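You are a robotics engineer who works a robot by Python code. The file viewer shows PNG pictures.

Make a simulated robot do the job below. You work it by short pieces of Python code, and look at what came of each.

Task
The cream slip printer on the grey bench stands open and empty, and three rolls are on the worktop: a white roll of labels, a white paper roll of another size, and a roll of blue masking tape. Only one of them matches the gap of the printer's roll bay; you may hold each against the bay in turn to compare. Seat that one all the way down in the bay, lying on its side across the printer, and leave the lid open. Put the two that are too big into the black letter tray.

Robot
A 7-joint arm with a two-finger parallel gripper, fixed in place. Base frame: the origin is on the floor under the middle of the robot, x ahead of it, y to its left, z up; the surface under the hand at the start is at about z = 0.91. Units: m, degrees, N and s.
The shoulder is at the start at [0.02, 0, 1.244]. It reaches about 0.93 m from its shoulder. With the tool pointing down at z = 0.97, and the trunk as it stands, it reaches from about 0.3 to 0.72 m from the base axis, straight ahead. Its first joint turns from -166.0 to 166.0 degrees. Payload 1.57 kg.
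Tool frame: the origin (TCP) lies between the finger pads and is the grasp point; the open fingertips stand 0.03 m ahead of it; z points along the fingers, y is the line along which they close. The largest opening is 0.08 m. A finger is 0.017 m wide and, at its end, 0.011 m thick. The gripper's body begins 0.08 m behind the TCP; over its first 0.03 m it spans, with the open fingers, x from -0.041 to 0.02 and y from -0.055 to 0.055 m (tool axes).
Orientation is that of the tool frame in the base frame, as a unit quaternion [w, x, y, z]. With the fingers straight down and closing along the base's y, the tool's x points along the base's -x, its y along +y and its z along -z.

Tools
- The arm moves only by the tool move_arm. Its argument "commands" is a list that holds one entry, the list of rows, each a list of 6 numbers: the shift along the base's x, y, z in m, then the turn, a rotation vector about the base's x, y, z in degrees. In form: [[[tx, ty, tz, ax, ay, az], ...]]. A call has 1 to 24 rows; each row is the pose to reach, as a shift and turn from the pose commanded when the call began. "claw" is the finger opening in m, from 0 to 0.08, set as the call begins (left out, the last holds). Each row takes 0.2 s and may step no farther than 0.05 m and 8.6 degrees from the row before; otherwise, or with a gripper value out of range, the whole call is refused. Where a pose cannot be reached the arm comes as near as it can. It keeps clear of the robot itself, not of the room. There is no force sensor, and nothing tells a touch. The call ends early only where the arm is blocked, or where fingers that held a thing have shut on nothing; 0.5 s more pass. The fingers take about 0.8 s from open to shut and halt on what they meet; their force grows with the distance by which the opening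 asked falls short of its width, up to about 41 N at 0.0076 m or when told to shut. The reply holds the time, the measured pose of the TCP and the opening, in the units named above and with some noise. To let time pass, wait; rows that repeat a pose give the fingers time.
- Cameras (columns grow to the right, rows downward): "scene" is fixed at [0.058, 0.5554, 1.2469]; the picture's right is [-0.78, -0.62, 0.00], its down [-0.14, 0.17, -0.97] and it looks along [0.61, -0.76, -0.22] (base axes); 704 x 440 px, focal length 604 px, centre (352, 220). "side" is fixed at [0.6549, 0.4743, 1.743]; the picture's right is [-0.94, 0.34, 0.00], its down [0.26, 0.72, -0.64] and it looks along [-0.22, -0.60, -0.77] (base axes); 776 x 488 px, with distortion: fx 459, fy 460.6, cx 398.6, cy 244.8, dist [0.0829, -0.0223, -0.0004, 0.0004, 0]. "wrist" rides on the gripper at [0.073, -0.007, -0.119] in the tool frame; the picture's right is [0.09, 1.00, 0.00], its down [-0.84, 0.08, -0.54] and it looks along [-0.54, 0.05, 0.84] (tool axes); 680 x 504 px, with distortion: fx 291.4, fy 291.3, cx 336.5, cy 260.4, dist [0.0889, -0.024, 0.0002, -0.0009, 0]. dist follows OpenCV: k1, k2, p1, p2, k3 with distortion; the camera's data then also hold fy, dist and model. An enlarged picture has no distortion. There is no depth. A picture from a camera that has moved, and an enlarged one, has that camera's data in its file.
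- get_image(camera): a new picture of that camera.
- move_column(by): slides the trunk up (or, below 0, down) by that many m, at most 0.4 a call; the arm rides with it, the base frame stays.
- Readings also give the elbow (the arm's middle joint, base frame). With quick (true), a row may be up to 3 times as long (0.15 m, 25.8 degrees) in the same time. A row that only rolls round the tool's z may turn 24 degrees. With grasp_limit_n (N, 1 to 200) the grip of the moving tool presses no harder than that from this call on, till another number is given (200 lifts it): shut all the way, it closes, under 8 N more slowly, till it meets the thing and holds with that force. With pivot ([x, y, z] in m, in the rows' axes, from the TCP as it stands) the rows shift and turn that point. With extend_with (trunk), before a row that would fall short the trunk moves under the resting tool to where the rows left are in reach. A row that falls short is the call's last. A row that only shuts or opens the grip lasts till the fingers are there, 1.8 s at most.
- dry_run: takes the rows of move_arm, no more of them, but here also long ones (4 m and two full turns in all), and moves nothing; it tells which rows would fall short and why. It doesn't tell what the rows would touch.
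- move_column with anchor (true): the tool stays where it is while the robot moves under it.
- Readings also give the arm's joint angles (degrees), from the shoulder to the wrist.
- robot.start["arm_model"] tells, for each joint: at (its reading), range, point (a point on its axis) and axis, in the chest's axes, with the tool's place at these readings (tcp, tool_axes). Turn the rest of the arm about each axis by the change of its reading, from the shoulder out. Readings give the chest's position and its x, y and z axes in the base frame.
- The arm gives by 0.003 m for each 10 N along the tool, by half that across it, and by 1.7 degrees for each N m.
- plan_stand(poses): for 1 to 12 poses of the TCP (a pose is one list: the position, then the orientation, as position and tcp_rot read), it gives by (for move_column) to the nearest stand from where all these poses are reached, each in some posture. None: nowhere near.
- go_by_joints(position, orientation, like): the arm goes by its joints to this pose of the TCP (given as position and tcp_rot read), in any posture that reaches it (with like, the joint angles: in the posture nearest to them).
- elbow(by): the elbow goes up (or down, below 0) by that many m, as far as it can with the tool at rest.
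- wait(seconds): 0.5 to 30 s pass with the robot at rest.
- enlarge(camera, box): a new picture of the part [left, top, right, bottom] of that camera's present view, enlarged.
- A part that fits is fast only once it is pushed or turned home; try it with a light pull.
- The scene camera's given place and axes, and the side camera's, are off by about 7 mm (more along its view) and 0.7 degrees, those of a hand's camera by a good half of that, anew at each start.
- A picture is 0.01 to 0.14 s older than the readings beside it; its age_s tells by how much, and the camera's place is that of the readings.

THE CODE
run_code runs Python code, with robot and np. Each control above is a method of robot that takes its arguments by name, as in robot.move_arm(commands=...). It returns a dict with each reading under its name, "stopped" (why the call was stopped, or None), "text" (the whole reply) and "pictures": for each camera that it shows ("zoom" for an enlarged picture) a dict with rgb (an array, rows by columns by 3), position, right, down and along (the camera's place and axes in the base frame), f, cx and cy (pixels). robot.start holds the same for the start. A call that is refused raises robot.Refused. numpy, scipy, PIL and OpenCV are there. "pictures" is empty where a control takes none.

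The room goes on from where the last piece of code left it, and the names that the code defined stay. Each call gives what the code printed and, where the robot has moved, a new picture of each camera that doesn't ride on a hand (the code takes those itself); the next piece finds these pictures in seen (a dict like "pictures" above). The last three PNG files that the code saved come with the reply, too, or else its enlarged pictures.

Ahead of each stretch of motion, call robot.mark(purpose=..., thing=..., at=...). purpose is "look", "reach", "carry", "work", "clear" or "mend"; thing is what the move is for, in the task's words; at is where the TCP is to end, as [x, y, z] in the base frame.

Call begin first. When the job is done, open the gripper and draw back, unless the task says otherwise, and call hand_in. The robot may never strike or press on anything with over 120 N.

Request:
begin()

```text
The code runs in /workdir/runs/start0.
time_s: 0.0
position: [0.4392, -0.0338, 1.1833]
tcp_rot: [0.0, 0.0, 1.0, 0.0]
finger_gap: 0.0798
joint angles: [8.4, 15.0, 4.5, 111.5, -1.4, 53.6, -3.2]
elbow: [0.1446, -0.0171, 1.5841]
trunk travel left (down, up): [-0.424, 0.056]
chest position: [0.0001, -0.0001, 1.2441]
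chest axes: [[1.0, 0.0, 0.0], [0.0, 1.0, 0.0], [0.0, 0.0, 1.0]]
at 0 s; pictures: scene, side
```

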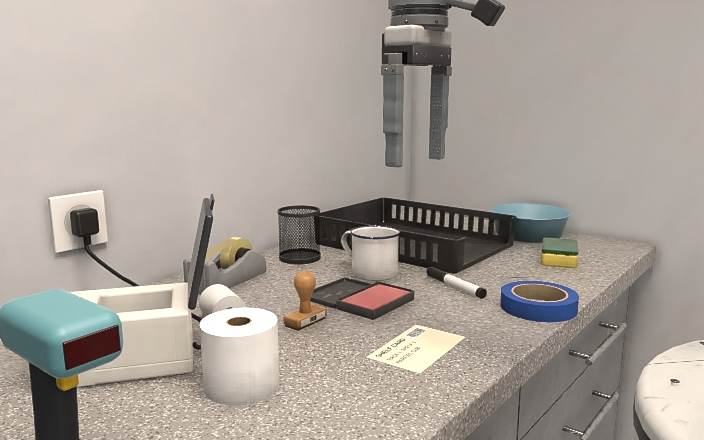

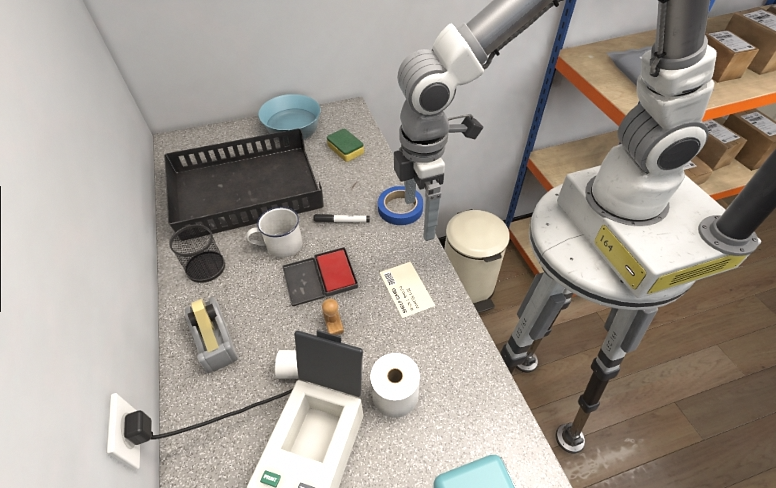

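```python
from PIL import Image
import cv2, json
print(robot.start.keys())
print(robot.start['arm_model'])
for k,v in robot.start['pictures'].items():
    print(k,{a:b for a,b in v.items() if a!='rgb'})
w=robot.get_image(camera='wrist')
W0=w['pictures']['wrist']
print({a:b for a,b in W0.items() if a!='rgb'})
Image.fromarray(W0['rgb']).resize((1360,1008),Image.LANCZOS).save('w0.png')
z=robot.enlarge(camera='side',box=[230,310,450,488]); Z1=z['pictures']['zoom']; Image.fromarray(Z1['rgb']).save('z1.png')
print({a:b for a,b in Z1.items() if a!='rgb'},Z1['rgb'].shape)
z=robot.enlarge(camera='scene',box=[50,180,350,420]); Z2=z['pictures']['zoom']; Image.fromarray(Z2['rgb']).save('z2.png')
print({a:b for a,b in Z2.items() if a!='rgb'},Z2['rgb'].shape)
```

```text
dict_keys(['stopped', 'text', 'time_s', 'position', 'tcp_rot', 'finger_gap', 'joint angles', 'elbow', 'trunk travel left (down, up)', 'chest position', 'chest axes', 'pictures', 'arm_model'])
{'at': [8.35, 15.03, 4.47, 111.46, -1.45, 53.56, -3.18], 'range': [[-164.0, 164.0], [-84.0, 118.0], [-147.0, 147.0], [2.0, 147.0], [-164.0, 164.0], [-115.0, 115.0], [-172.0, 172.0]], 'point': [[0.02, 0.0, -0.14], [0.02, 0.0, 0.0], [0.0477, -0.0041, 0.1043], [0.1453, -0.0157, 0.3388], [0.2529, -0.0225, 0.3017], [0.4387, -0.0329, 0.1644], [0.4387, -0.0329, 0.0944]], 'axis': [[0.0, 0.0, -1.0], [0.1452, 0.9894, 0.0], [0.2565, -0.0377, 0.9658], [0.0704, 0.9973, 0.0202], [0.8033, -0.0447, -0.5939], [0.0554, 0.9985, -0.0001], [0.0001, -0.0001, -1.0]], 'slides': [False, False, False, False, False, False, False], 'tcp': [0.4387, -0.0329, -0.0606], 'tool_axes': [[-1.0, 0.0, -0.0001], [0.0, 1.0, -0.0001], [0.0001, -0.0001, -1.0]]}
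scene {'position': array([0.058 , 0.5554, 1.2469]), 'right': array([-0.7816, -0.6238,  0.    ]), 'down': array([-0.1397,  0.175 , -0.9746]), 'along': array([ 0.608 , -0.7618, -0.2239]), 'f': 604.4, 'cx': 352.0, 'cy': 220.0, 'age_s': 0.092}
wrist {'position': array([ 0.3641, -0.0396,  1.3019]), 'right': array([-9.190e-02,  9.958e-01,  3.000e-04]), 'down': array([0.8367, 0.077 , 0.5422]), 'along': array([ 0.5399,  0.05  , -0.8403]), 'f': 291.4, 'cx': 336.5, 'cy': 260.4, 'fy': 291.3, 'dist': array([ 0.0889, -0.024 ,  0.0002, -0.0009,  0.    ]), 'model': 'radial', 'age_s': 0.047}
side {'position': array([0.6549, 0.4743, 1.743 ]), 'right': array([-0.9411,  0.3382,  0.    ]), 'down': array([ 0.26  ,  0.7235, -0.6394]), 'along': array([-0.2163, -0.6018, -0.7688]), 'f': 459.0, 'cx': 398.6, 'cy': 244.8, 'fy': 460.6, 'dist': array([ 0.0829, -0.0223, -0.0004,  0.0004,  0.    ]), 'model': 'radial', 'age_s': 0.081}
{'position': array([ 0.3641, -0.0396,  1.3019]), 'right': array([-9.190e-02,  9.958e-01,  3.000e-04]), 'down': array([0.8367, 0.077 , 0.5422]), 'along': array([ 0.5399,  0.05  , -0.8403]), 'f': 291.4, 'cx': 336.5, 'cy': 260.4, 'fy': 291.3, 'dist': array([ 0.0889, -0.024 ,  0.0002, -0.0009,  0.    ]), 'model': 'radial', 'age_s': 0.047}
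{'position': array([0.6549, 0.4743, 1.743 ]), 'right': array([-0.9411,  0.3382,  0.    ]), 'down': array([ 0.26  ,  0.7235, -0.6394]), 'along': array([-0.2163, -0.6018, -0.7688]), 'f': 1292.2, 'cx': 550.4, 'cy': -180.9, 'age_s': 0.081} (487, 776, 3)
{'position': array([0.058 , 0.5554, 1.2469]), 'right': array([-0.7816, -0.6238,  0.    ]), 'down': array([-0.1397,  0.175 , -0.9746]), 'along': array([ 0.608 , -0.7618, -0.2239]), 'f': 1108.1, 'cx': 630.7, 'cy': 73.3, 'age_s': 0.092} (440, 704, 3)
at 0 s; pictures: w0.png, z1.png, z2.png
```

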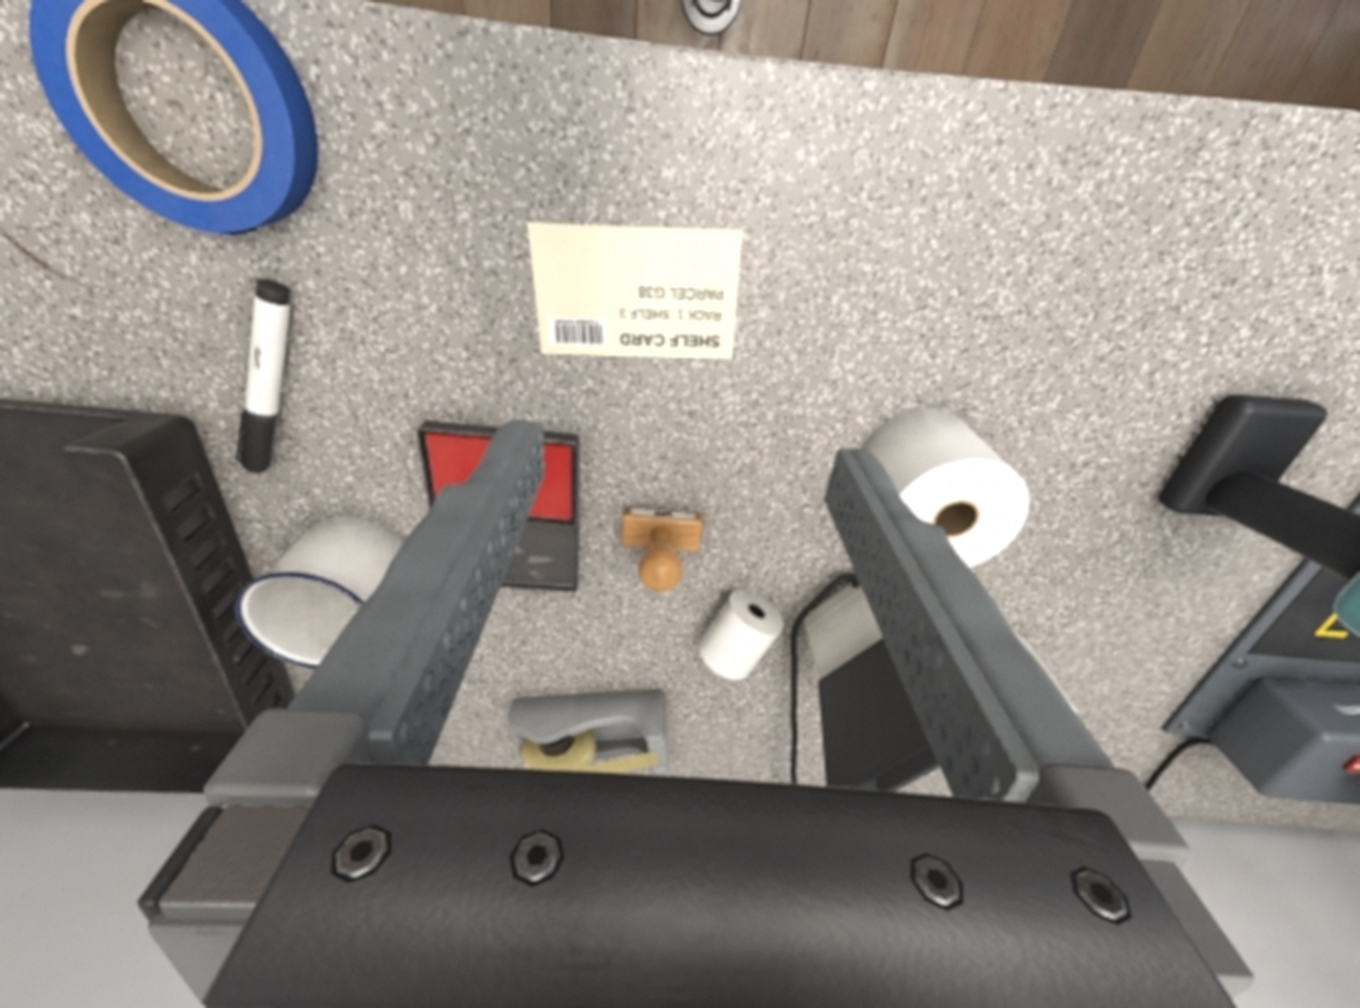

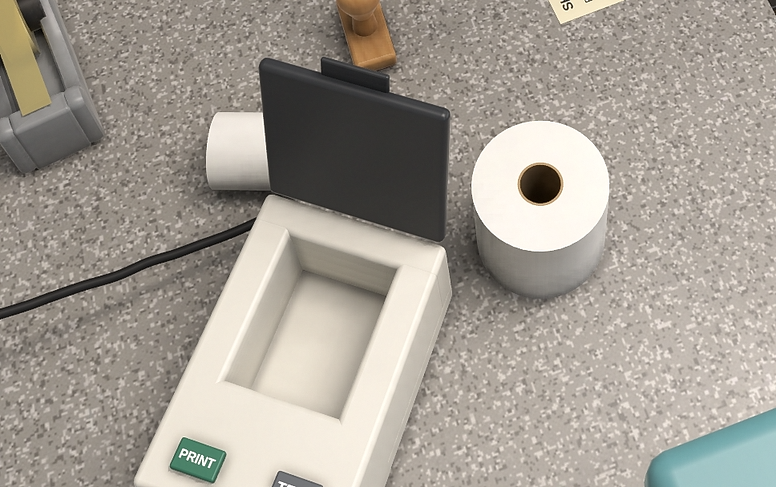

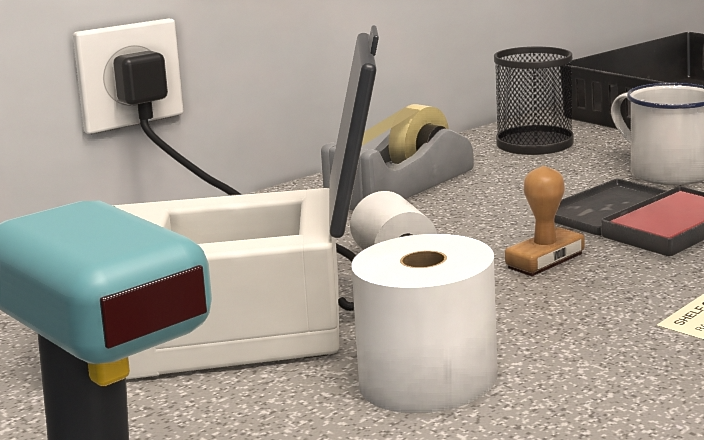

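```python
from scipy.spatial.transform import Rotation as Rot
def ray(P,u,v):
    fx=P['f']; fy=P.get('fy',fx)
    if 'dist' in P and P['dist'] is not None:
        K=np.array([[fx,0,P['cx']],[0,fy,P['cy']],[0,0,1]])
        x,y=cv2.undistortPoints(np.array([[[u,v]]],float),K,np.array(P['dist'],float))[0,0]
    else: x,y=(u-P['cx'])/fx,(v-P['cy'])/fy
    d=x*np.array(P['right'])+y*np.array(P['down'])+np.array(P['along'])
    return np.array(P['position']),d/np.linalg.norm(d)
def onz(P,u,v,z):
    o,d=ray(P,u,v); return o+d*(z-o[2])/d[2]
def proj(P,X):
    X=np.atleast_2d(X)-np.array(P['position'])
    x=X@P['right']/(X@P['along']); y=X@P['down']/(X@P['along'])
    if 'dist' in P and P['dist'] is not None:
        k1,k2,p1,p2,k3=P['dist']; r2=x*x+y*y; s=1+k1*r2+k2*r2*r2+k3*r2**3
        x,y=x*s+2*p1*x*y+p2*(r2+2*x*x),y*s+p1*(r2+2*y*y)+2*p2*x*y
    return np.stack([P['f']*x+P['cx'],P.get('fy',P['f'])*y+P['cy']],-1)
def tri(*obs):
    A=np.zeros((3,3));b=np.zeros(3);rs=[]
    for P,u,v in obs:
        o,d=ray(P,u,v);M=np.eye(3)-np.outer(d,d);A+=M;b+=M@o;rs.append((o,M))
    X=np.linalg.solve(A,b)
    return X,[float(np.linalg.norm(M@(X-o))) for o,M in rs]
def zoom(cam,box,name=None):
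    Z=robot.enlarge(camera=cam,box=box)['pictures']['zoom']
    if name: Image.fromarray(Z['rgb']).save(name)
    return Z
np.set_printoptions(precision=4,suppress=True)
SC=robot.start['pictures']['scene']; SI=robot.start['pictures']['side']
Z3=zoom('wrist',[290,230,450,350],'z3.png')
Z4=zoom('side',[150,110,350,260],'z4.png')
Z5=zoom('scene',[300,170,600,350],'z5.png')
```

```text
at 0 s; pictures: z3.png, z4.png, z5.png
```

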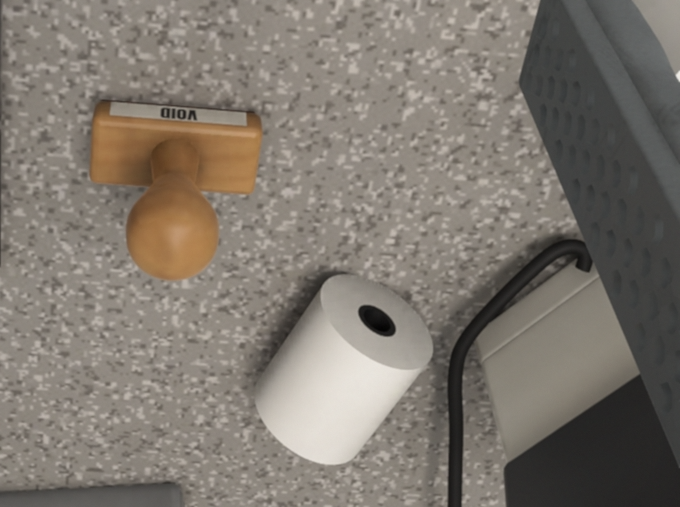

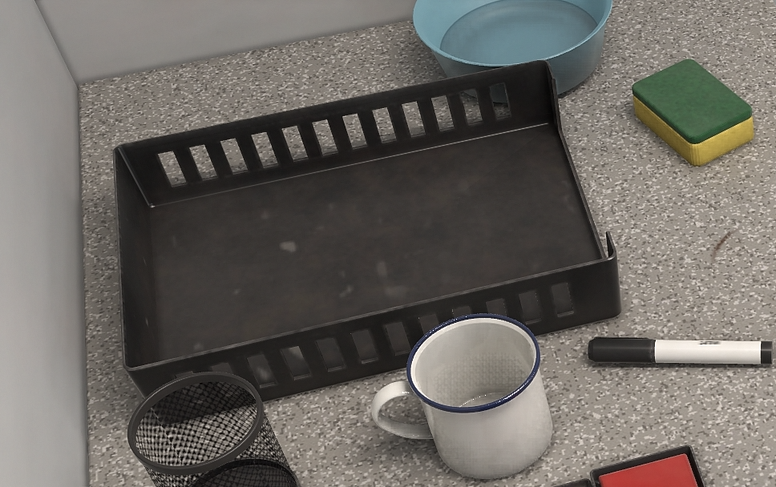

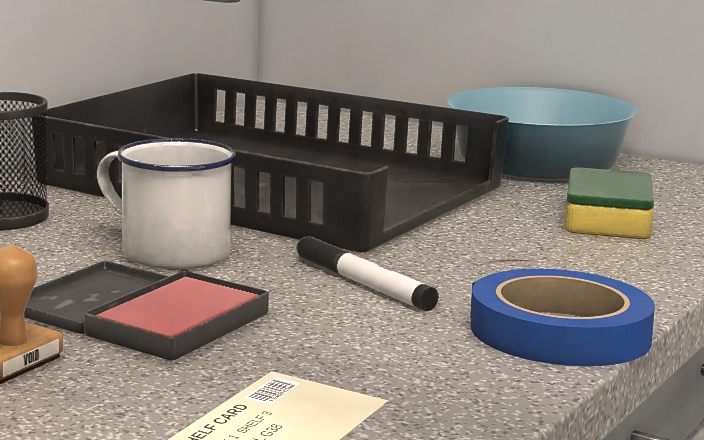

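```python
C1=zoom('wrist',[200,90,400,240],'c1.png')
C2=zoom('side',[275,235,445,340],'c2.png')
C3=zoom('scene',[275,260,475,385],'c3.png')
```

```text
at 0 s; pictures: c1.png, c2.png, c3.png
```

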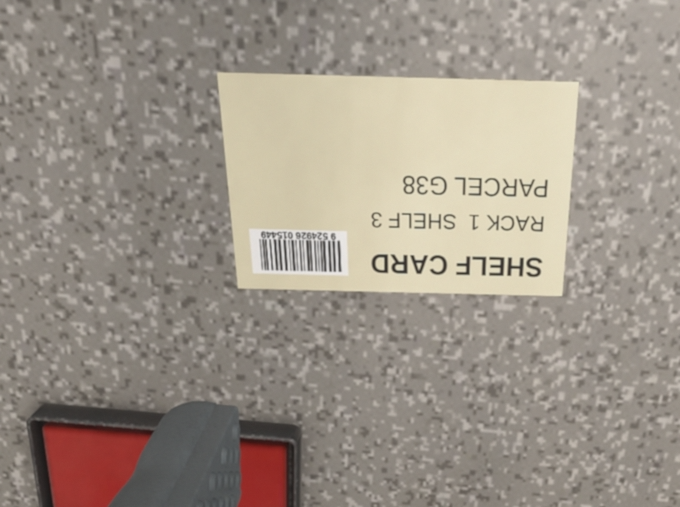

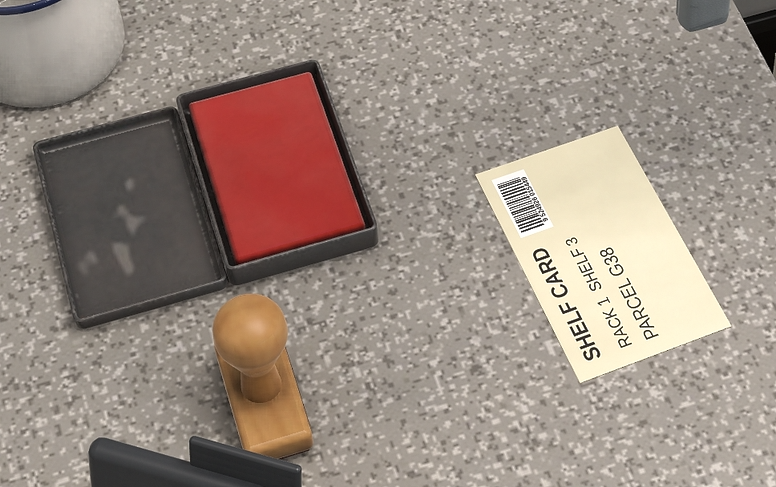

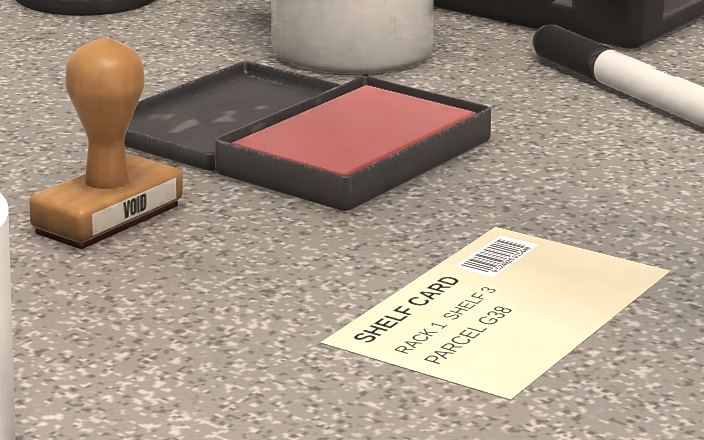

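```python
F={
'cardTL':[(C1,563,296),(C2,581,383),(C3,321,343)],
'cardTR':[(C1,237.5,288.5),(C2,475,175),(C3,495,227)],
'cardBR':[(C1,217.5,72),(C2,618,126),(C3,670,270)],
'cardBL':[(C1,579,82),(C2,732,326),(C3,512,399)],
'stampball':[(Z3,172.5,232),(C2,250,331),(C3,105,74)],
'bighole':[(W0,956/2-.25,518/2-.25),(Z1,540.5,183.5),(Z2,423,259)],
'redcorner':[(C1,42,425),(C2,311,73),(C3,475,112)],
'tapehole':[(W0,163/2,92/2),(Z5,563,295.5)],
'trayFarBack':[(Z4,116,147),(Z5,196,73)],
'trayFarFront':[(Z4,546,61),(Z5,503,115)],
'trayNearFront':[(Z4,616,258),(Z5,372,173)],
'trayNearFrontB':[(Z4,620,316),(Z5,369,251)],
'bayFarBack':[(Z1,288,229),(Z2,301,202)],
'bayNearBack':[(Z1,399,267),(Z2,299,235)],
'bayFarFront':[(Z1,221,380),(Z2,168,213)],
}
for k,o in F.items():
    X,e=tri(*o);print(k,X,np.array(e))
B1=zoom('side',[255,375,385,475],'b1.png')
B2=zoom('scene',[80,265,220,390],'b2.png')
B3=zoom('scene',[165,185,285,330],'b3.png')
```

```text
cardTL [0.4785 0.0095 0.9138] [0.003  0.0034 0.0057]
cardTR [ 0.4873 -0.1169  0.9136] [0.0032 0.0026 0.0054]
cardBR [ 0.4114 -0.1212  0.9143] [0.0032 0.0024 0.0051]
cardBL [0.4028 0.0045 0.914 ] [0.0033 0.0034 0.0057]
stampball [ 0.6146 -0.0277  0.9744] [0.0025 0.0037 0.0055]
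bighole [0.5445 0.1526 0.9901] [0.0015 0.0045 0.0053]
redcorner [ 0.5473 -0.1949  0.9266] [0.0025 0.0023 0.0046]
tapehole [ 0.3736 -0.2843  0.9401] [0.0027 0.0027]
trayFarBack [ 0.8959 -0.6146  0.9719] [0.0016 0.0016]
trayFarFront [ 0.5532 -0.5987  0.9785] [0.0003 0.0003]
trayNearFront [ 0.5517 -0.3565  0.9742] [0.0039 0.0039]
trayNearFrontB [ 0.5552 -0.3616  0.9108] [0.0049 0.0049]
bayFarBack [0.6984 0.127  0.9845] [0.0031 0.0031]
bayNearBack [0.6407 0.1711 0.9865] [0.0049 0.0049]
bayFarFront [0.7523 0.1979 0.9836] [0.005 0.005]
at 0 s; pictures: b1.png, b2.png, b3.png
```

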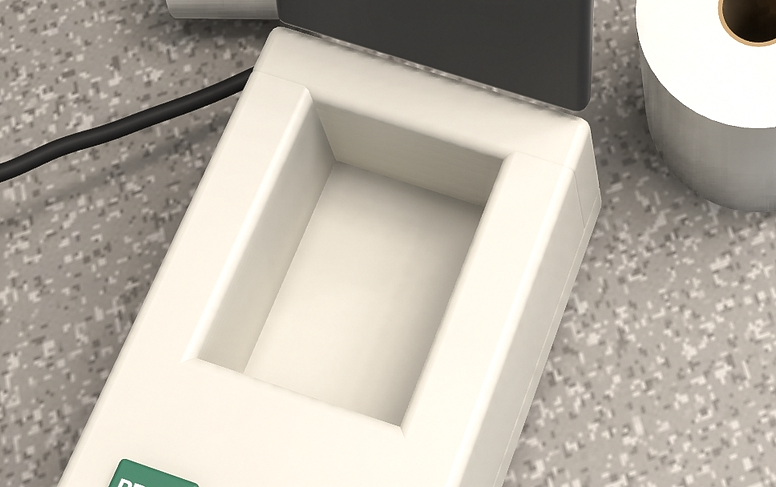

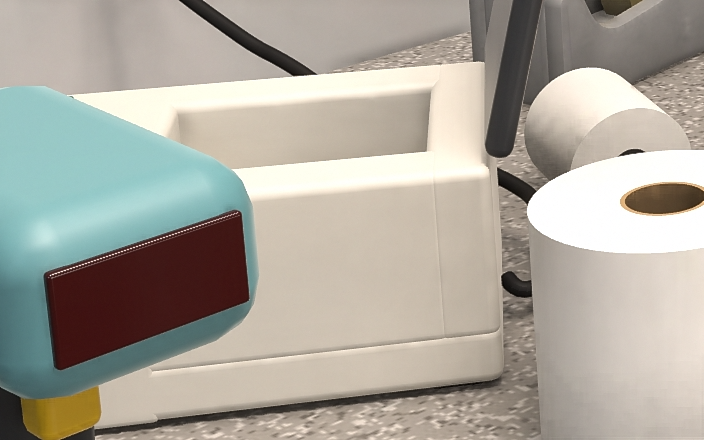

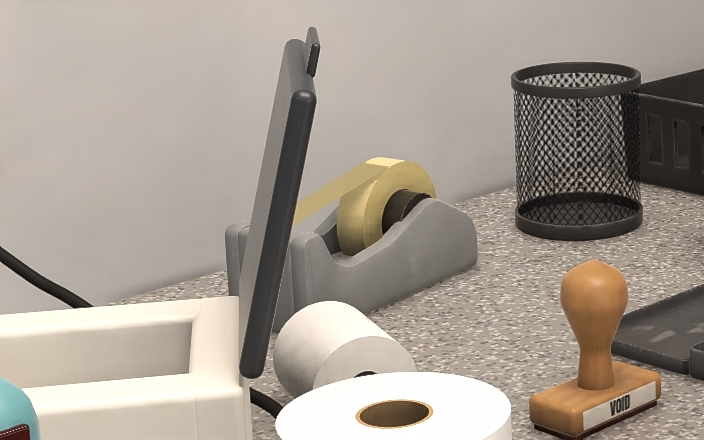

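```python
G1=zoom('scene',[355,100,475,175],'g1.png')
G2=zoom('side',[355,168,485,248],'g2.png')
G3=zoom('wrist',[230,170,450,310],'g3.png')
p0=np.array([0.4387,-0.0331,1.1834])
for P in (G1,G2,G3):
    print()
    for s in (-1,1):
        pts=[p0+[dx,s*dy,-0.03] for dx in(-.0085,.0085) for dy in(.04,.051)]
        print(s,proj(P,pts).round(1).tolist())
print(w['position'])
```

```text
-1 [[476.4, 357.9], [503.9, 352.6], [405.5, 351.3], [433.4, 346.1]]
1 [[255.6, 400.8], [222.1, 407.4], [181.7, 393.0], [147.7, 399.3]]

-1 [[347.8, 206.3], [334.9, 182.3], [295.1, 219.9], [282.6, 195.6]]
1 [[448.0, 393.6], [462.8, 421.1], [392.5, 408.8], [406.9, 436.7]]

-1 [[102.3, 156.6], [38.4, 151.1], [106.2, 242.5], [45.8, 237.6]]
1 [[553.9, 195.0], [614.3, 200.1], [533.6, 276.8], [590.9, 281.4]]
Traceback (most recent call last):
  File "code5", line 11, in <module>
    print(w['position'])
          ~^^^^^^^^^^^^
KeyError: 'position'
at 0 s; pictures: g1.png, g2.png, g3.png
```

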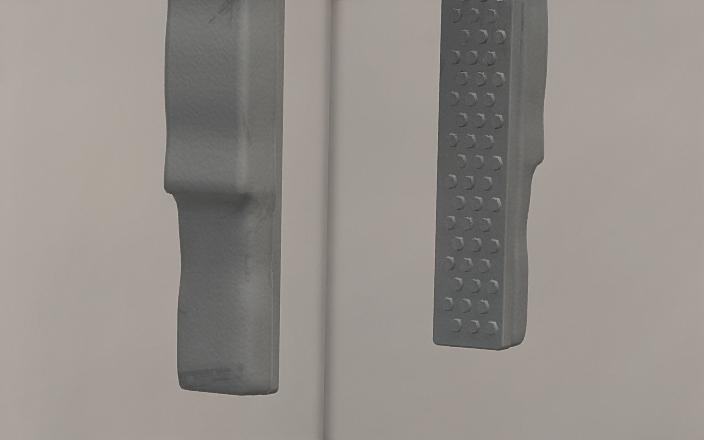

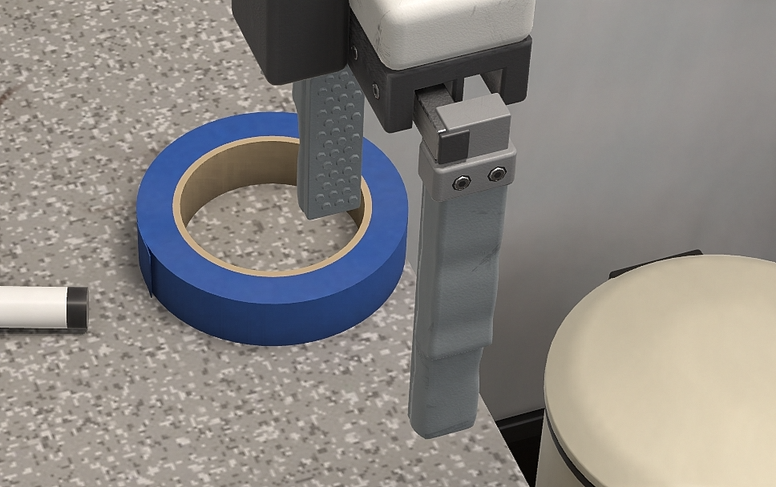

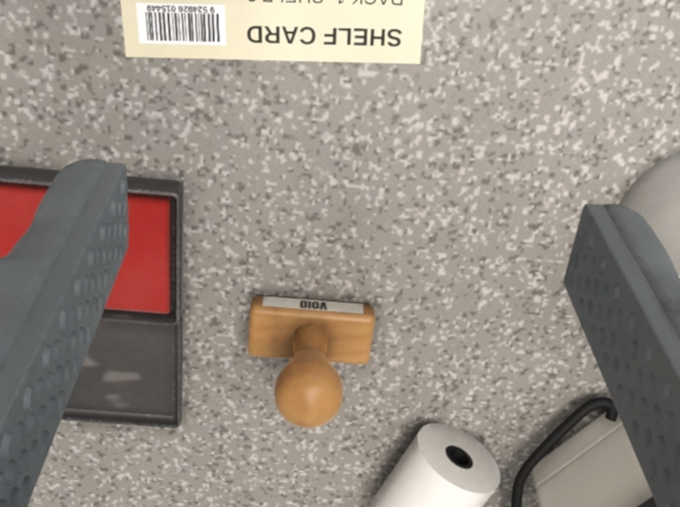

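```python
from scipy.optimize import least_squares
def camid(P):
    if np.allclose(P['position'],SC['position']): return 0
    if np.allclose(P['position'],SI['position']): return 1
    return 2
CAL=np.zeros((3,6))
def cor(P,cal=None):
    cal=CAL if cal is None else cal
    c=cal[camid(P)]
    R=np.stack([P['right'],P['down'],P['along']],1)
    U,_,Vt=np.linalg.svd(R);R=U@Vt
    Q=dict(P);Q['position']=np.array(P['position'])+R@c[:3]
    R2=R@Rot.from_rotvec(c[3:]).as_matrix()
    Q['right'],Q['down'],Q['along']=R2.T
    return Q
CP=[(p0+[-.0085,-.04,-.03],[(G1,504,349),(G2,360,208),(G3,126,165)]),
    (p0+[.0085,-.04,-.03],[(G1,433,344),(G2,307,221),(G3,129,250)]),
    (p0+[-.0085,.04,-.03],[(G1,279,392),(G3,584,204)]),
    (p0+[.0085,.04,-.03],[(G3,564,284)])]
F['bayFarBack']=[(B1,311,93),(B2,432,87)]
F['bayFarFront']=[(B1,193,359),(B2,175,107)]
F['bayNearBack']=[(B1,507,156),(B2,428,152)]
F['tapehole']=[(Z5,563,295.5),(G2,272.5,205.5)]
F['redcorner']=[(C1,42,425),(C2,311,73),(C3,475,112)]
def bundle(F,CP,flat=()):
    keys=list(F);X0=np.array([tri(*F[k])[0] for k in keys])
    def res(x):
        cal=x[:18].reshape(3,6);X=x[19:].reshape(-1,3);zt=x[18];r=[]
        r+=list((cal/np.array([[.005,.005,.008,.008,.008,.008]]*2+[[.003,.003,.004,.005,.005,.005]])).ravel())
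        for Xi,obs in list(zip(X,[F[k] for k in keys]))+CP:
            for P,u,v in obs:
                o,d=ray(cor(P,cal),u,v); e=(Xi-o)-d*((Xi-o)@d)
                r+=list(e/(0.0003+0.0007*np.linalg.norm(Xi-o)))
        for k in flat: r.append((X[keys.index(k)][2]-zt)/.0005)
        r.append((zt-.91)/.005)
        return np.array(r)
    s=least_squares(res,np.r_[np.zeros(18),.91,X0.ravel()],x_scale=.01,loss='soft_l1')
    return s.x[:18].reshape(3,6),s.x[18],dict(zip(keys,s.x[19:].reshape(-1,3))),s
CAL,ZT,XS,s=bundle(F,CP,['cardTL','cardTR','cardBL','cardBR'])
print(CAL,ZT,s.cost)
def T(*obs): return tri(*[(cor(P),u,v) for P,u,v in obs])
def O(P,u,v,z): return onz(cor(P),u,v,z)
for k in F: X,e=T(*F[k]);print(k,X,np.array(e))
```

```text
[[-0.0031  0.0014  0.0059  0.0002 -0.0023  0.0014]
 [-0.0008  0.0007  0.0181  0.0034 -0.0024 -0.0054]
 [-0.0048 -0.0018  0.0019 -0.0011  0.0003  0.0001]] 0.91305275836388 14.079884957146021
cardTL [0.4808 0.0059 0.913 ] [0.0005 0.0003 0.0003]
cardTR [ 0.4897 -0.1199  0.9126] [0.0002 0.0002 0.0002]
cardBR [ 0.4145 -0.1245  0.9133] [0.0001 0.0002 0.0001]
cardBL [0.4057 0.0005 0.9132] [0.0005 0.0002 0.0003]
stampball [ 0.6158 -0.0303  0.9733] [0.0005 0.0003 0.0003]
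bighole [0.5458 0.1489 0.9894] [0.0006 0.0001 0.0005]
redcorner [ 0.5494 -0.1971  0.9256] [0.0007 0.0002 0.0008]
tapehole [ 0.3799 -0.2885  0.9371] [0.0002 0.0002]
trayFarBack [ 0.8933 -0.6028  0.9739] [0.0005 0.0005]
trayFarFront [ 0.5571 -0.5931  0.9786] [0.0017 0.0017]
trayNearFront [ 0.5548 -0.353   0.9748] [0.0012 0.0012]
trayNearFrontB [ 0.5583 -0.3584  0.912 ] [0.0019 0.0019]
bayFarBack [0.6957 0.1277 0.9874] [0.0006 0.0006]
bayNearBack [0.6397 0.1694 0.9884] [0.0001 0.0001]
bayFarFront [0.7473 0.198  0.9877] [0.0003 0.0003]
at 0 s; pictures: none, as the robot has not moved
```

```python
def circ(pts):
    pts=np.array(pts)[:,:2];A=np.c_[2*pts,np.ones(len(pts))];s=np.linalg.lstsq(A,(pts**2).sum(1),rcond=None)[0]
    return s[:2],np.sqrt(s[2]+s[:2]@s[:2])
print('big',circ([O(Z1,u,v,.9894) for u,v in[(471,185),(609,185),(540,121),(541,250)]]))
print('big sc',[O(Z2,u,v,.9894) for u,v in[(351,266),(495,254)]])
print('tape out',circ([O(G2,u,v,.9371) for u,v in[(136,212),(408,203),(272,112),(272,304)]]))
print('tape in',circ([O(G2,u,v,.9371) for u,v in[(180,208),(365,204),(272,141),(272,272)]]))
bay=np.array([O(B1,u,v,.988) for u,v in[(311,93),(507,156),(403,430),(193,359)]]);print(bay,np.linalg.norm(bay-np.roll(bay,1,0),axis=1),bay.mean(0))
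for z in(.92,.93,.94,.95,.96): print('floor',O(B1,335,161,z))
print('lid near top',T((Z1,446,112),(B3,304,96)),'far top',T((Z1,264,62),(B3,294,43)))
print('tab near',T((Z1,388,75),(B3,316,42)),'tab far',T((Z1,322,57),(B3,311,27)))
print('lid near bot',T((Z1,441,238),(B3,252,374)))
# small roll: end faces
def fitcyl(rims,x0,sil=(),zt=None):
    def res(x):
        c=x[:3];a=np.array([np.cos(x[3]),np.sin(x[3]),0]);r=[]
        for P,sg,pts in rims:
            e=c+sg*a*x[5]/2
            for u,v in pts:
                o,d=ray(cor(P),u,v)
                th=np.linspace(0,2*np.pi,1440);b=np.cross([0,0,1],a)
                C=e+x[4]*(np.outer(np.cos(th),b)+np.outer(np.sin(th),[0,0,1]))
                r.append(np.linalg.norm(np.cross(C-o,d),axis=1).min())
        for P,pts in sil:
            for u,v in pts:
                o,d=ray(cor(P),u,v);n=np.cross(d,a);n/=np.linalg.norm(n);r.append(abs((c-o)@n)-x[4])
        if zt: r.append(c[2]-x[4]-zt)
        return np.array(r)*1000
    s=least_squares(res,x0,x_scale=[.01,.01,.01,.2,.01,.01],diff_step=1e-4);return s.x,s.fun
rims=[(Z3,-1,[(320,292),(343,274),(400,295),(433,348),(408,369),(355,348)]),(Z3,1,[(256,400),(285,446),(330,464)]),
      (B2,1,[(526,125),(545,86),(540,164)]),(B2,-1,[(571,168),(595,126),(640,108),(680,126)])]
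sil=[(Z3,[(290,336),(388,413)]),(B2,[(645,96)]),(Z1,[(240,112),(240,190)])]
xs,f=fitcyl(rims,[.69,.04,.935,-.4,.022,.057],sil,ZT);print(xs,np.degrees(xs[3]),f)
```

```text
big (array([0.5461, 0.1487]), np.float64(0.04133997196097145))
big sc [array([0.5717, 0.1819, 0.9894]), array([0.5188, 0.1164, 0.9894])]
tape out (array([ 0.3801, -0.2886]), np.float64(0.05545311595734249))
tape in (array([ 0.38  , -0.2885]), np.float64(0.03777607655317158))
[[0.6955 0.1274 0.988 ]
 [0.6398 0.1694 0.988 ]
 [0.6913 0.2399 0.988 ]
 [0.7474 0.1984 0.988 ]] [0.088  0.0698 0.0874 0.0698] [0.6935 0.1838 0.988 ]
floor [0.6966 0.1238 0.92  ]
floor [0.6961 0.128  0.93  ]
floor [0.6955 0.1323 0.94  ]
floor [0.695  0.1365 0.95  ]
floor [0.6944 0.1407 0.96  ]
lid near top (array([0.5963, 0.1412, 1.0986]), [0.0007382375510514449, 0.0007382375510515047]) far top (array([0.6819, 0.0789, 1.0985]), [0.0005752728435734141, 0.0005752728435735279])
tab near (array([0.6202, 0.1163, 1.1117]), [0.00016817765809146355, 0.00016817765809169752]) tab far (array([0.6511, 0.0938, 1.1109]), [0.0004725779264855774, 0.00047257792648550844])
lid near bot (array([0.6118, 0.1619, 0.9925]), [0.0006795143220379163, 0.000679514322037893])
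[ 0.7049  0.0439  0.9374 -0.3514  0.0244  0.0568] -20.13537256537503 [ 0.7042  0.1403  0.4377  0.17    0.1723  0.2988  0.2815  0.3026  0.0894
  0.2297  0.0639  0.9835  0.1481  0.1768  0.3046  0.2527 -0.3535  0.1578
 -0.2592  0.1991  0.6347 -0.0284]
at 0 s; pictures: none, as the robot has not moved
```

```python
H1=zoom('scene',[330,0,560,175],'h1.png')
H2=zoom('side',[350,90,530,245],'h2.png')
H3=zoom('side',[340,345,450,420],'h3.png')
```

```text
at 0 s; pictures: h1.png, h2.png, h3.png
```

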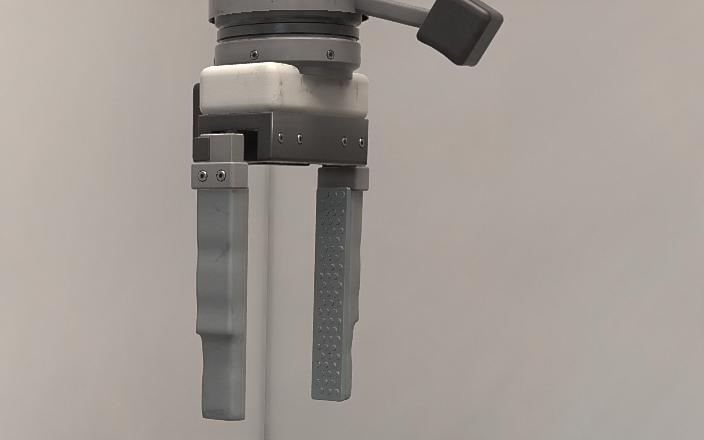

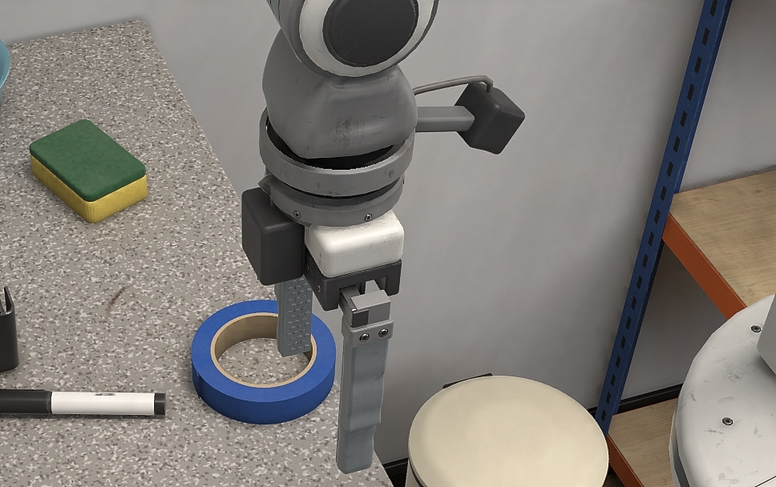

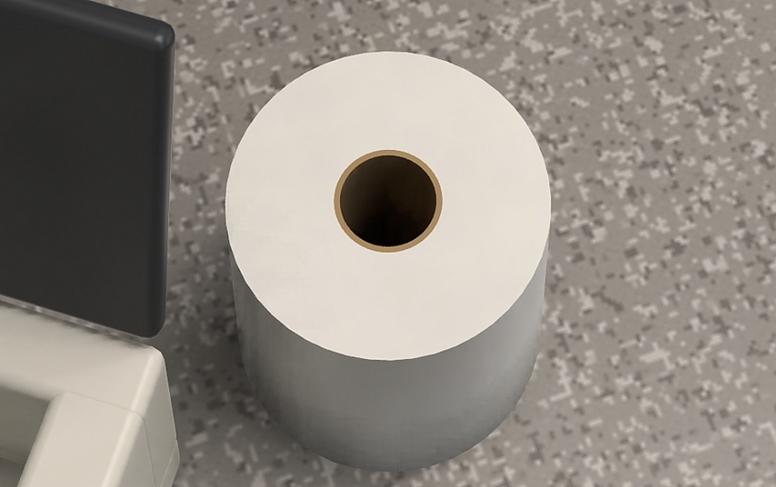

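```python
print('hole',circ([O(H3,u,v,.9894) for u,v in[(340,201),(436.5,201),(388,155),(388,247)]]))
print('out',circ([O(H3,u,v,.9894) for u,v in[(225.5,203),(551,203),(388,51),(388,360)]]))
def onplane(P,u,v,n,c):
    o,d=ray(cor(P),u,v);n=np.array(n,float);return o+d*((np.array(c)-o)@n)/(d@n)
print('step -y',onplane(G1,543,160,[1,0,0],p0+[-.0085,0,0])-p0, onplane(G1,526,335,[1,0,0],p0+[-.0085,0,0])-p0,onplane(G1,548,20,[1,0,0],p0+[-.0085,0,0])-p0,onplane(G1,525,230,[1,0,0],p0+[-.0085,0,0])-p0)
print('body corner',T((H1,273,117),(H2,402,261))[0]-p0, 'white top',T((H1,285,66),(H2,400,233))[0]-p0)
print('screw',T((H1,220.5,176),(H2,383,332))[0]-p0)
print('cam',T((H1,503,18),(H2,524,117))[0]-p0,T((H1,474,66),(H2,498,153))[0]-p0)
print('flange',onplane(H1,209,15,SC['along'],p0+[0,0,.14])-p0,onplane(H2,260,140,[0,1,0],p0)-p0)
# cable
for (u,v) in [(252,224),(200,245),(150,263),(100,280),(50,298)]:
    best=min([(T((Z1,u,v),(Z3,a,b))[1][0],a,b) for a,b in zip(np.interp(np.arange(250,507),[250,270,300,330,360,400,507],[560,528,497,470,458,455,455]),np.arange(250,507))])
    print('cable',best,T((Z1,u,v),(Z3,best[1],best[2]))[0])
for (u,v) in [(502,179),(530,194)]:
    best=min([(T((B2,u,v),(Z3,a,b))[1][0],a,b) for a,b in zip(np.interp(np.arange(250,507),[250,270,300,330,360,400,507],[560,528,497,470,458,455,455]),np.arange(250,507))])
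    print('cable sc',best,T((B2,u,v),(Z3,best[1],best[2]))[0])
print('dispenser',T((Z1,85,92),(B3,300,235)),O(Z3,181,485,.913),O(W0,258,351,.913),T((SI,199,303),(B3,385,160)))
AM=robot.start['arm_model']
def fk(q,chest=1.2441):
    M=np.eye(4);pts=[]
    for i in range(7):
        p=np.array(AM['point'][i]);a=np.array(AM['axis'][i]);a/=np.linalg.norm(a)
        pts.append((M@np.r_[p,1])[:3]+[0,0,chest])
        R=Rot.from_rotvec(a*np.radians(q[i]-AM['at'][i])).as_matrix();A=np.eye(4);A[:3,:3]=R;A[:3,3]=p-R@p;M=M@A
    return (M@np.r_[AM['tcp'],1])[:3]+[0,0,chest],M[:3,:3]@np.array(AM['tool_axes']).T,np.array(pts)
print(fk(AM['at']))
```

```text
hole (array([0.5459, 0.1491]), np.float64(0.012370726455560508))
out (array([0.5459, 0.149 ]), np.float64(0.04161144485968285))
step -y [-0.0085 -0.0535  0.0071] [-0.0085 -0.0489 -0.0281] [-0.0085 -0.0536  0.0351] [-0.0085 -0.0472 -0.0066]
body corner [-0.019   0.0386  0.0966] white top [-0.0196  0.0356  0.1145]
screw [-0.0046  0.0557  0.0726]
cam [-0.0972 -0.0027  0.1315] [-0.086  -0.0022  0.1139]
flange [0.0271 0.0215 0.1405] [ 0.036  -0.      0.1518]
cable (3.491235126737089e-05, np.float64(455.0), np.int64(405)) [0.7192 0.0923 0.9388]
cable (5.7646490616082845e-05, np.float64(455.0), np.int64(473)) [0.7517 0.0979 0.9452]
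cable (0.004242907117130389, np.float64(455.0), np.int64(506)) [0.7802 0.1012 0.9419]
cable (0.013368442311864228, np.float64(455.0), np.int64(506)) [0.8069 0.1028 0.9275]
cable (0.02238835578622219, np.float64(455.0), np.int64(506)) [0.8338 0.1049 0.9134]
cable sc (1.0954573446450422e-05, np.float64(456.2), np.int64(384)) [0.7096 0.0911 0.9368]
cable sc (7.400000323997624e-05, np.float64(461.6), np.int64(351)) [0.6938 0.0904 0.9346]
dispenser (array([ 0.8028, -0.0134,  0.9708]), [0.003038629392064401, 0.0030386293920643616]) [ 0.8062 -0.0121  0.913 ] [ 0.8354 -0.1536  0.913 ] (array([ 0.8472, -0.1098,  0.9842]), [0.0038271781370847785, 0.003827178137084717])
(array([ 0.4387, -0.0329,  1.1835]), array([[-1.    ,  0.    ,  0.0001],
       [ 0.    ,  1.    , -0.0001],
       [-0.0001, -0.0001, -1.    ]]), array([[ 0.02  ,  0.    ,  1.1041],
       [ 0.02  ,  0.    ,  1.2441],
       [ 0.0477, -0.0041,  1.3484],
       [ 0.1453, -0.0157,  1.5829],
       [ 0.2529, -0.0225,  1.5458],
       [ 0.4387, -0.0329,  1.4085],
       [ 0.4387, -0.0329,  1.3385]]))
at 0 s; pictures: none, as the robot has not moved
```

```python
from scipy.interpolate import CubicSpline, PchipInterpolator
UP=np.array([0,0,1.])
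def Rz(d): return Rot.from_euler('z',d,degrees=True).as_matrix()
RD=np.diag([-1.,1,-1])
def Rg(yaw,psi=0,phi=0):
    return Rz(yaw)@Rot.from_euler('x',phi,degrees=True).as_matrix()@Rot.from_euler('y',-psi,degrees=True).as_matrix()@RD
cmdP=np.array([0.4387,-0.0329,1.1835]);cmdR=RD.copy()
def path(wps,step=.035,astep=6.,n=None,start=None):
    P0,R0=start or (cmdP,cmdR)
    V=np.array([np.zeros(6)]+[np.r_[np.array(p)-P0,Rot.from_matrix(R@R0.T).as_rotvec(degrees=True)] for p,R in wps])
    def ln(V):
        d=np.diff(V,axis=0);return np.maximum(np.linalg.norm(d[:,:3],axis=1)/step,np.linalg.norm(d[:,3:],axis=1)/astep)+1e-9
    t=np.r_[0,np.cumsum(ln(V))];sp=PchipInterpolator(t,V)
    tt=np.linspace(0,t[-1],600);S=np.r_[0,np.cumsum(ln(sp(tt)))]
    n=n or min(24,int(np.ceil(S[-1]))+2)
    wv=np.ones(n)
    if n>=3: wv[0]=.45;wv[-1]=.3
    if n>=5: wv[1]=.85;wv[-2]=.7
    rows=sp(np.interp(np.cumsum(wv)/wv.sum()*S[-1],S,tt));rows[-1]=V[-1]
    return rows
def poses(rows,start=None):
    P0,R0=start or (cmdP,cmdR)
    return [(P0+r[:3],Rot.from_rotvec(r[3:],degrees=True).as_matrix()@R0) for r in rows]
def qR(q): return Rot.from_quat([q[1],q[2],q[3],q[0]]).as_matrix()
def run(rows,**kw):
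    global cmdP,cmdR,last
    last=robot.move_arm(commands=[np.array(rows).round(5).tolist()],**kw)
    cmdP,cmdR=poses(np.array(rows))[-1]
    print('rows',len(rows),'stopped',last['stopped'],'pos',last['position'],'err',np.array(last['position'])-cmdP,'rerr',Rot.from_matrix(qR(last['tcp_rot'])@cmdR.T).as_rotvec(degrees=True).round(2),'gap',last['finger_gap'],'q',last['joint angles'],'chest',last['chest position'][2])
    if last['stopped']: print(last['text'])
    return last
def boxpts(c,R,h,s=.004):
    g=[np.linspace(-x,x,max(2,int(2*x/s)+1)) for x in h];P=np.array(np.meshgrid(*g)).reshape(3,-1).T
    P=P[(np.abs(np.abs(P)-h)<1e-9).any(1)];return P@R.T+c
def cylpts(c,r,z0,z1,rs=()):
    th=np.linspace(0,2*np.pi,60)
    return np.array([[c[0]+r*np.cos(t),c[1]+r*np.sin(t),z] for t in th for z in np.linspace(z0,z1,12)]+[[c[0]+q*np.cos(t),c[1]+q*np.sin(t),z1] for t in th for q in rs])
BC=np.array([.6935,.1838,0]);PY=-36.5;RP=Rz(PY)
RL=RP@Rot.from_euler('x',13.7,degrees=True).as_matrix()
body=boxpts(np.array([0,.022,.9505]),np.eye(3),np.array([.057,.092,.0375]));body=body[~((abs(body[:,0])<.034)&(abs(body[:,1])<.043))]
bw=boxpts(np.array([0,0,.9585]),np.eye(3),np.array([.0335,.0425,.0295]));bw=bw[bw[:,2]<.9879]
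ENV={'lid':np.r_[boxpts(BC+RP@[0,-.079,1.0455],RL,np.array([.056,.004,.058])),boxpts(BC+RP@[0,-.098,1.105],RL,np.array([.02,.002,.008]))],
 'printer':np.r_[body,bw]@RP.T+BC,
 'big':cylpts([.5459,.149],.0416,.913,.9894,(.0124,.02,.03)),
 'stamp':cylpts([.6158,-.0303],.017,.913,.99,(0,.008)),
 'cable':np.array([np.interp(np.linspace(0,3,40),[0,1,2,3],k) for k in np.array([[.67,.096,.93],[.6938,.0874,.9346],[.7192,.0893,.9388],[.7517,.0949,.9452]]).T]).T}
def sdb(P,c,h):
    q=np.abs(P-c)-h;return np.linalg.norm(np.maximum(q,0),axis=1)+np.minimum(q.max(1),0)
def sdc(P,c,ax,r,hl):
    d=P-c;t=d@ax;q=np.c_[np.linalg.norm(d-np.outer(t,ax),axis=1)-r,np.abs(t)-hl];return np.linalg.norm(np.maximum(q,0),axis=1)+np.minimum(q.max(1),0)
def clear(p,R,gap,held=None,skip=()):
    out={}
    for k,E in ENV.items():
        if k in skip: continue
        P=(E-p)@R;g=gap/2;ds=[]
        for s_ in(-1,1):
            ds+=[sdb(P,[0,s_*(g+.0055),.0115],[.0085,.0055,.0185]),sdb(P,[0,s_*(g+.008),-.05],[.009,.008,.043])]
        ds+=[sdb(P,[0,0,-.098],[.02,.04,.02]),sdb(P,[-.03,0,-.1],[.012,.025,.022]),sdc(P,np.array([0,0,-.19]),UP,.04,.075),sdb(P,[.07,-.007,-.13],[.033,.018,.02])]
        if held: ds.append(sdc(P,*held))
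        out[k]=round(float(np.min(ds)),4)
    return out
def check(rows,gap,held=None,skip=(),start=None):
    rr=np.r_[np.zeros((1,6)),rows];rr=np.array([np.interp(np.linspace(0,len(rr)-1,3*len(rr)),np.arange(len(rr)),c) for c in rr.T]).T
    cs=[clear(p,R,gap,held,skip) for p,R in poses(rr,start)]
    print('n',len(rows),'min clearance',{k:min(c[k] for c in cs) for k in cs[0]})
RC=xs[:3].copy();RY=np.degrees(xs[3])
R1=Rg(RY,15,14);G=RC-.019*R1[:,2];print(G,clear(G,R1,.06))
PRE=G-.075*R1[:,2]
rows=path([(np.array([.60,-.005,1.14]),Rg(RY*.85,13,12)),(G-.12*R1[:,2]+[0,-.003,0],R1),(PRE,R1)])
check(rows,.06);print(robot.dry_run(commands=[rows.tolist()])['text'])
R2=Rg(PY,15,0);S2=BC+[0,0,.954]-.019*R2[:,2];print(clear(S2,R2,.056))
r_=[np.r_[p-cmdP,Rot.from_matrix(R@cmdR.T).as_rotvec(degrees=True)].tolist() for p,R in[(PRE,R1),(G,R1),(np.array([.68,.02,1.17]),R1),(np.array([.67,.17,1.17]),R2),(S2+[0,0,.08],R2),(S2,R2)]]
print(robot.dry_run(commands=[r_])['text'])
```

```text
[0.6988 0.0414 0.9552] {'lid': 0.0106, 'printer': 0.0095, 'big': 0.0582, 'stamp': 0.0316, 'cable': 0.0033}
n 12 min clearance {'lid': 0.0111, 'printer': 0.0255, 'big': 0.1206, 'stamp': 0.0359, 'cable': 0.0711}
every row is in reach
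{'lid': 0.0174, 'printer': -0.0015, 'big': 0.064, 'stamp': 0.1683, 'cable': 0.053}
every row is in reach
at 0 s; pictures: scene, side
```

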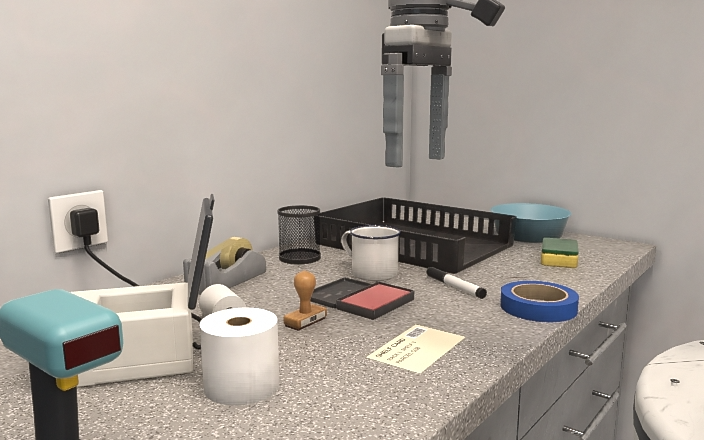

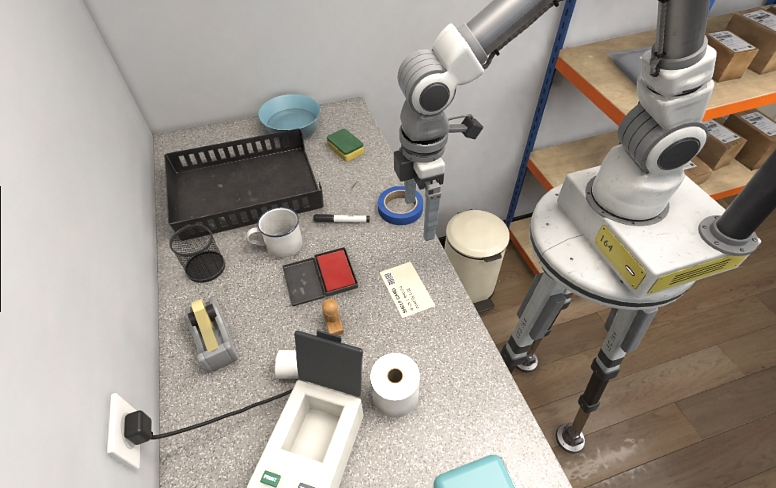

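```python
robot.mark(purpose='reach',thing='small white paper roll',at=G.round(3).tolist())
PRE=G-.07*R1[:,2]-.004*R1[:,1]
rows=path([(np.array([.59,-.012,1.135]),Rg(RY*.85,13,12)),(G-.12*R1[:,2]-.008*R1[:,1],R1),(PRE,R1)])
check(rows,.06)
run(rows,claw=.06)
W1=robot.get_image(camera='wrist')['pictures']['wrist'];Image.fromarray(W1['rgb']).save('w1.png')
def zat(cam,P,X,w,name=None):
    u,v=proj(cor(P),X)[0];H,W=P['rgb'].shape[:2];h=w*H/W
    u=min(max(u,w/2),W-w/2);v=min(max(v,h/2),H-h/2)
    return zoom(cam,[int(u-w/2),int(v-h/2),int(u+w/2),int(v+h/2)],name)
W1z=zat('wrist',W1,RC,200,'w1z.png')
```

```text
n 12 min clearance {'lid': 0.0151, 'printer': 0.0245, 'big': 0.1184, 'stamp': 0.0317, 'cable': 0.0662}
rows 12 stopped None pos [0.6744, 0.0302, 1.0209] err [-0.0004  0.0016  0.0011] rerr [-0.17 -0.12 -0.07] gap 0.06 q [1.6, 52.8, 2.8, 79.7, 10.6, 28.9, 13.2] chest 1.2441
at 3 s; pictures: scene, side, w1.png, w1z.png
```

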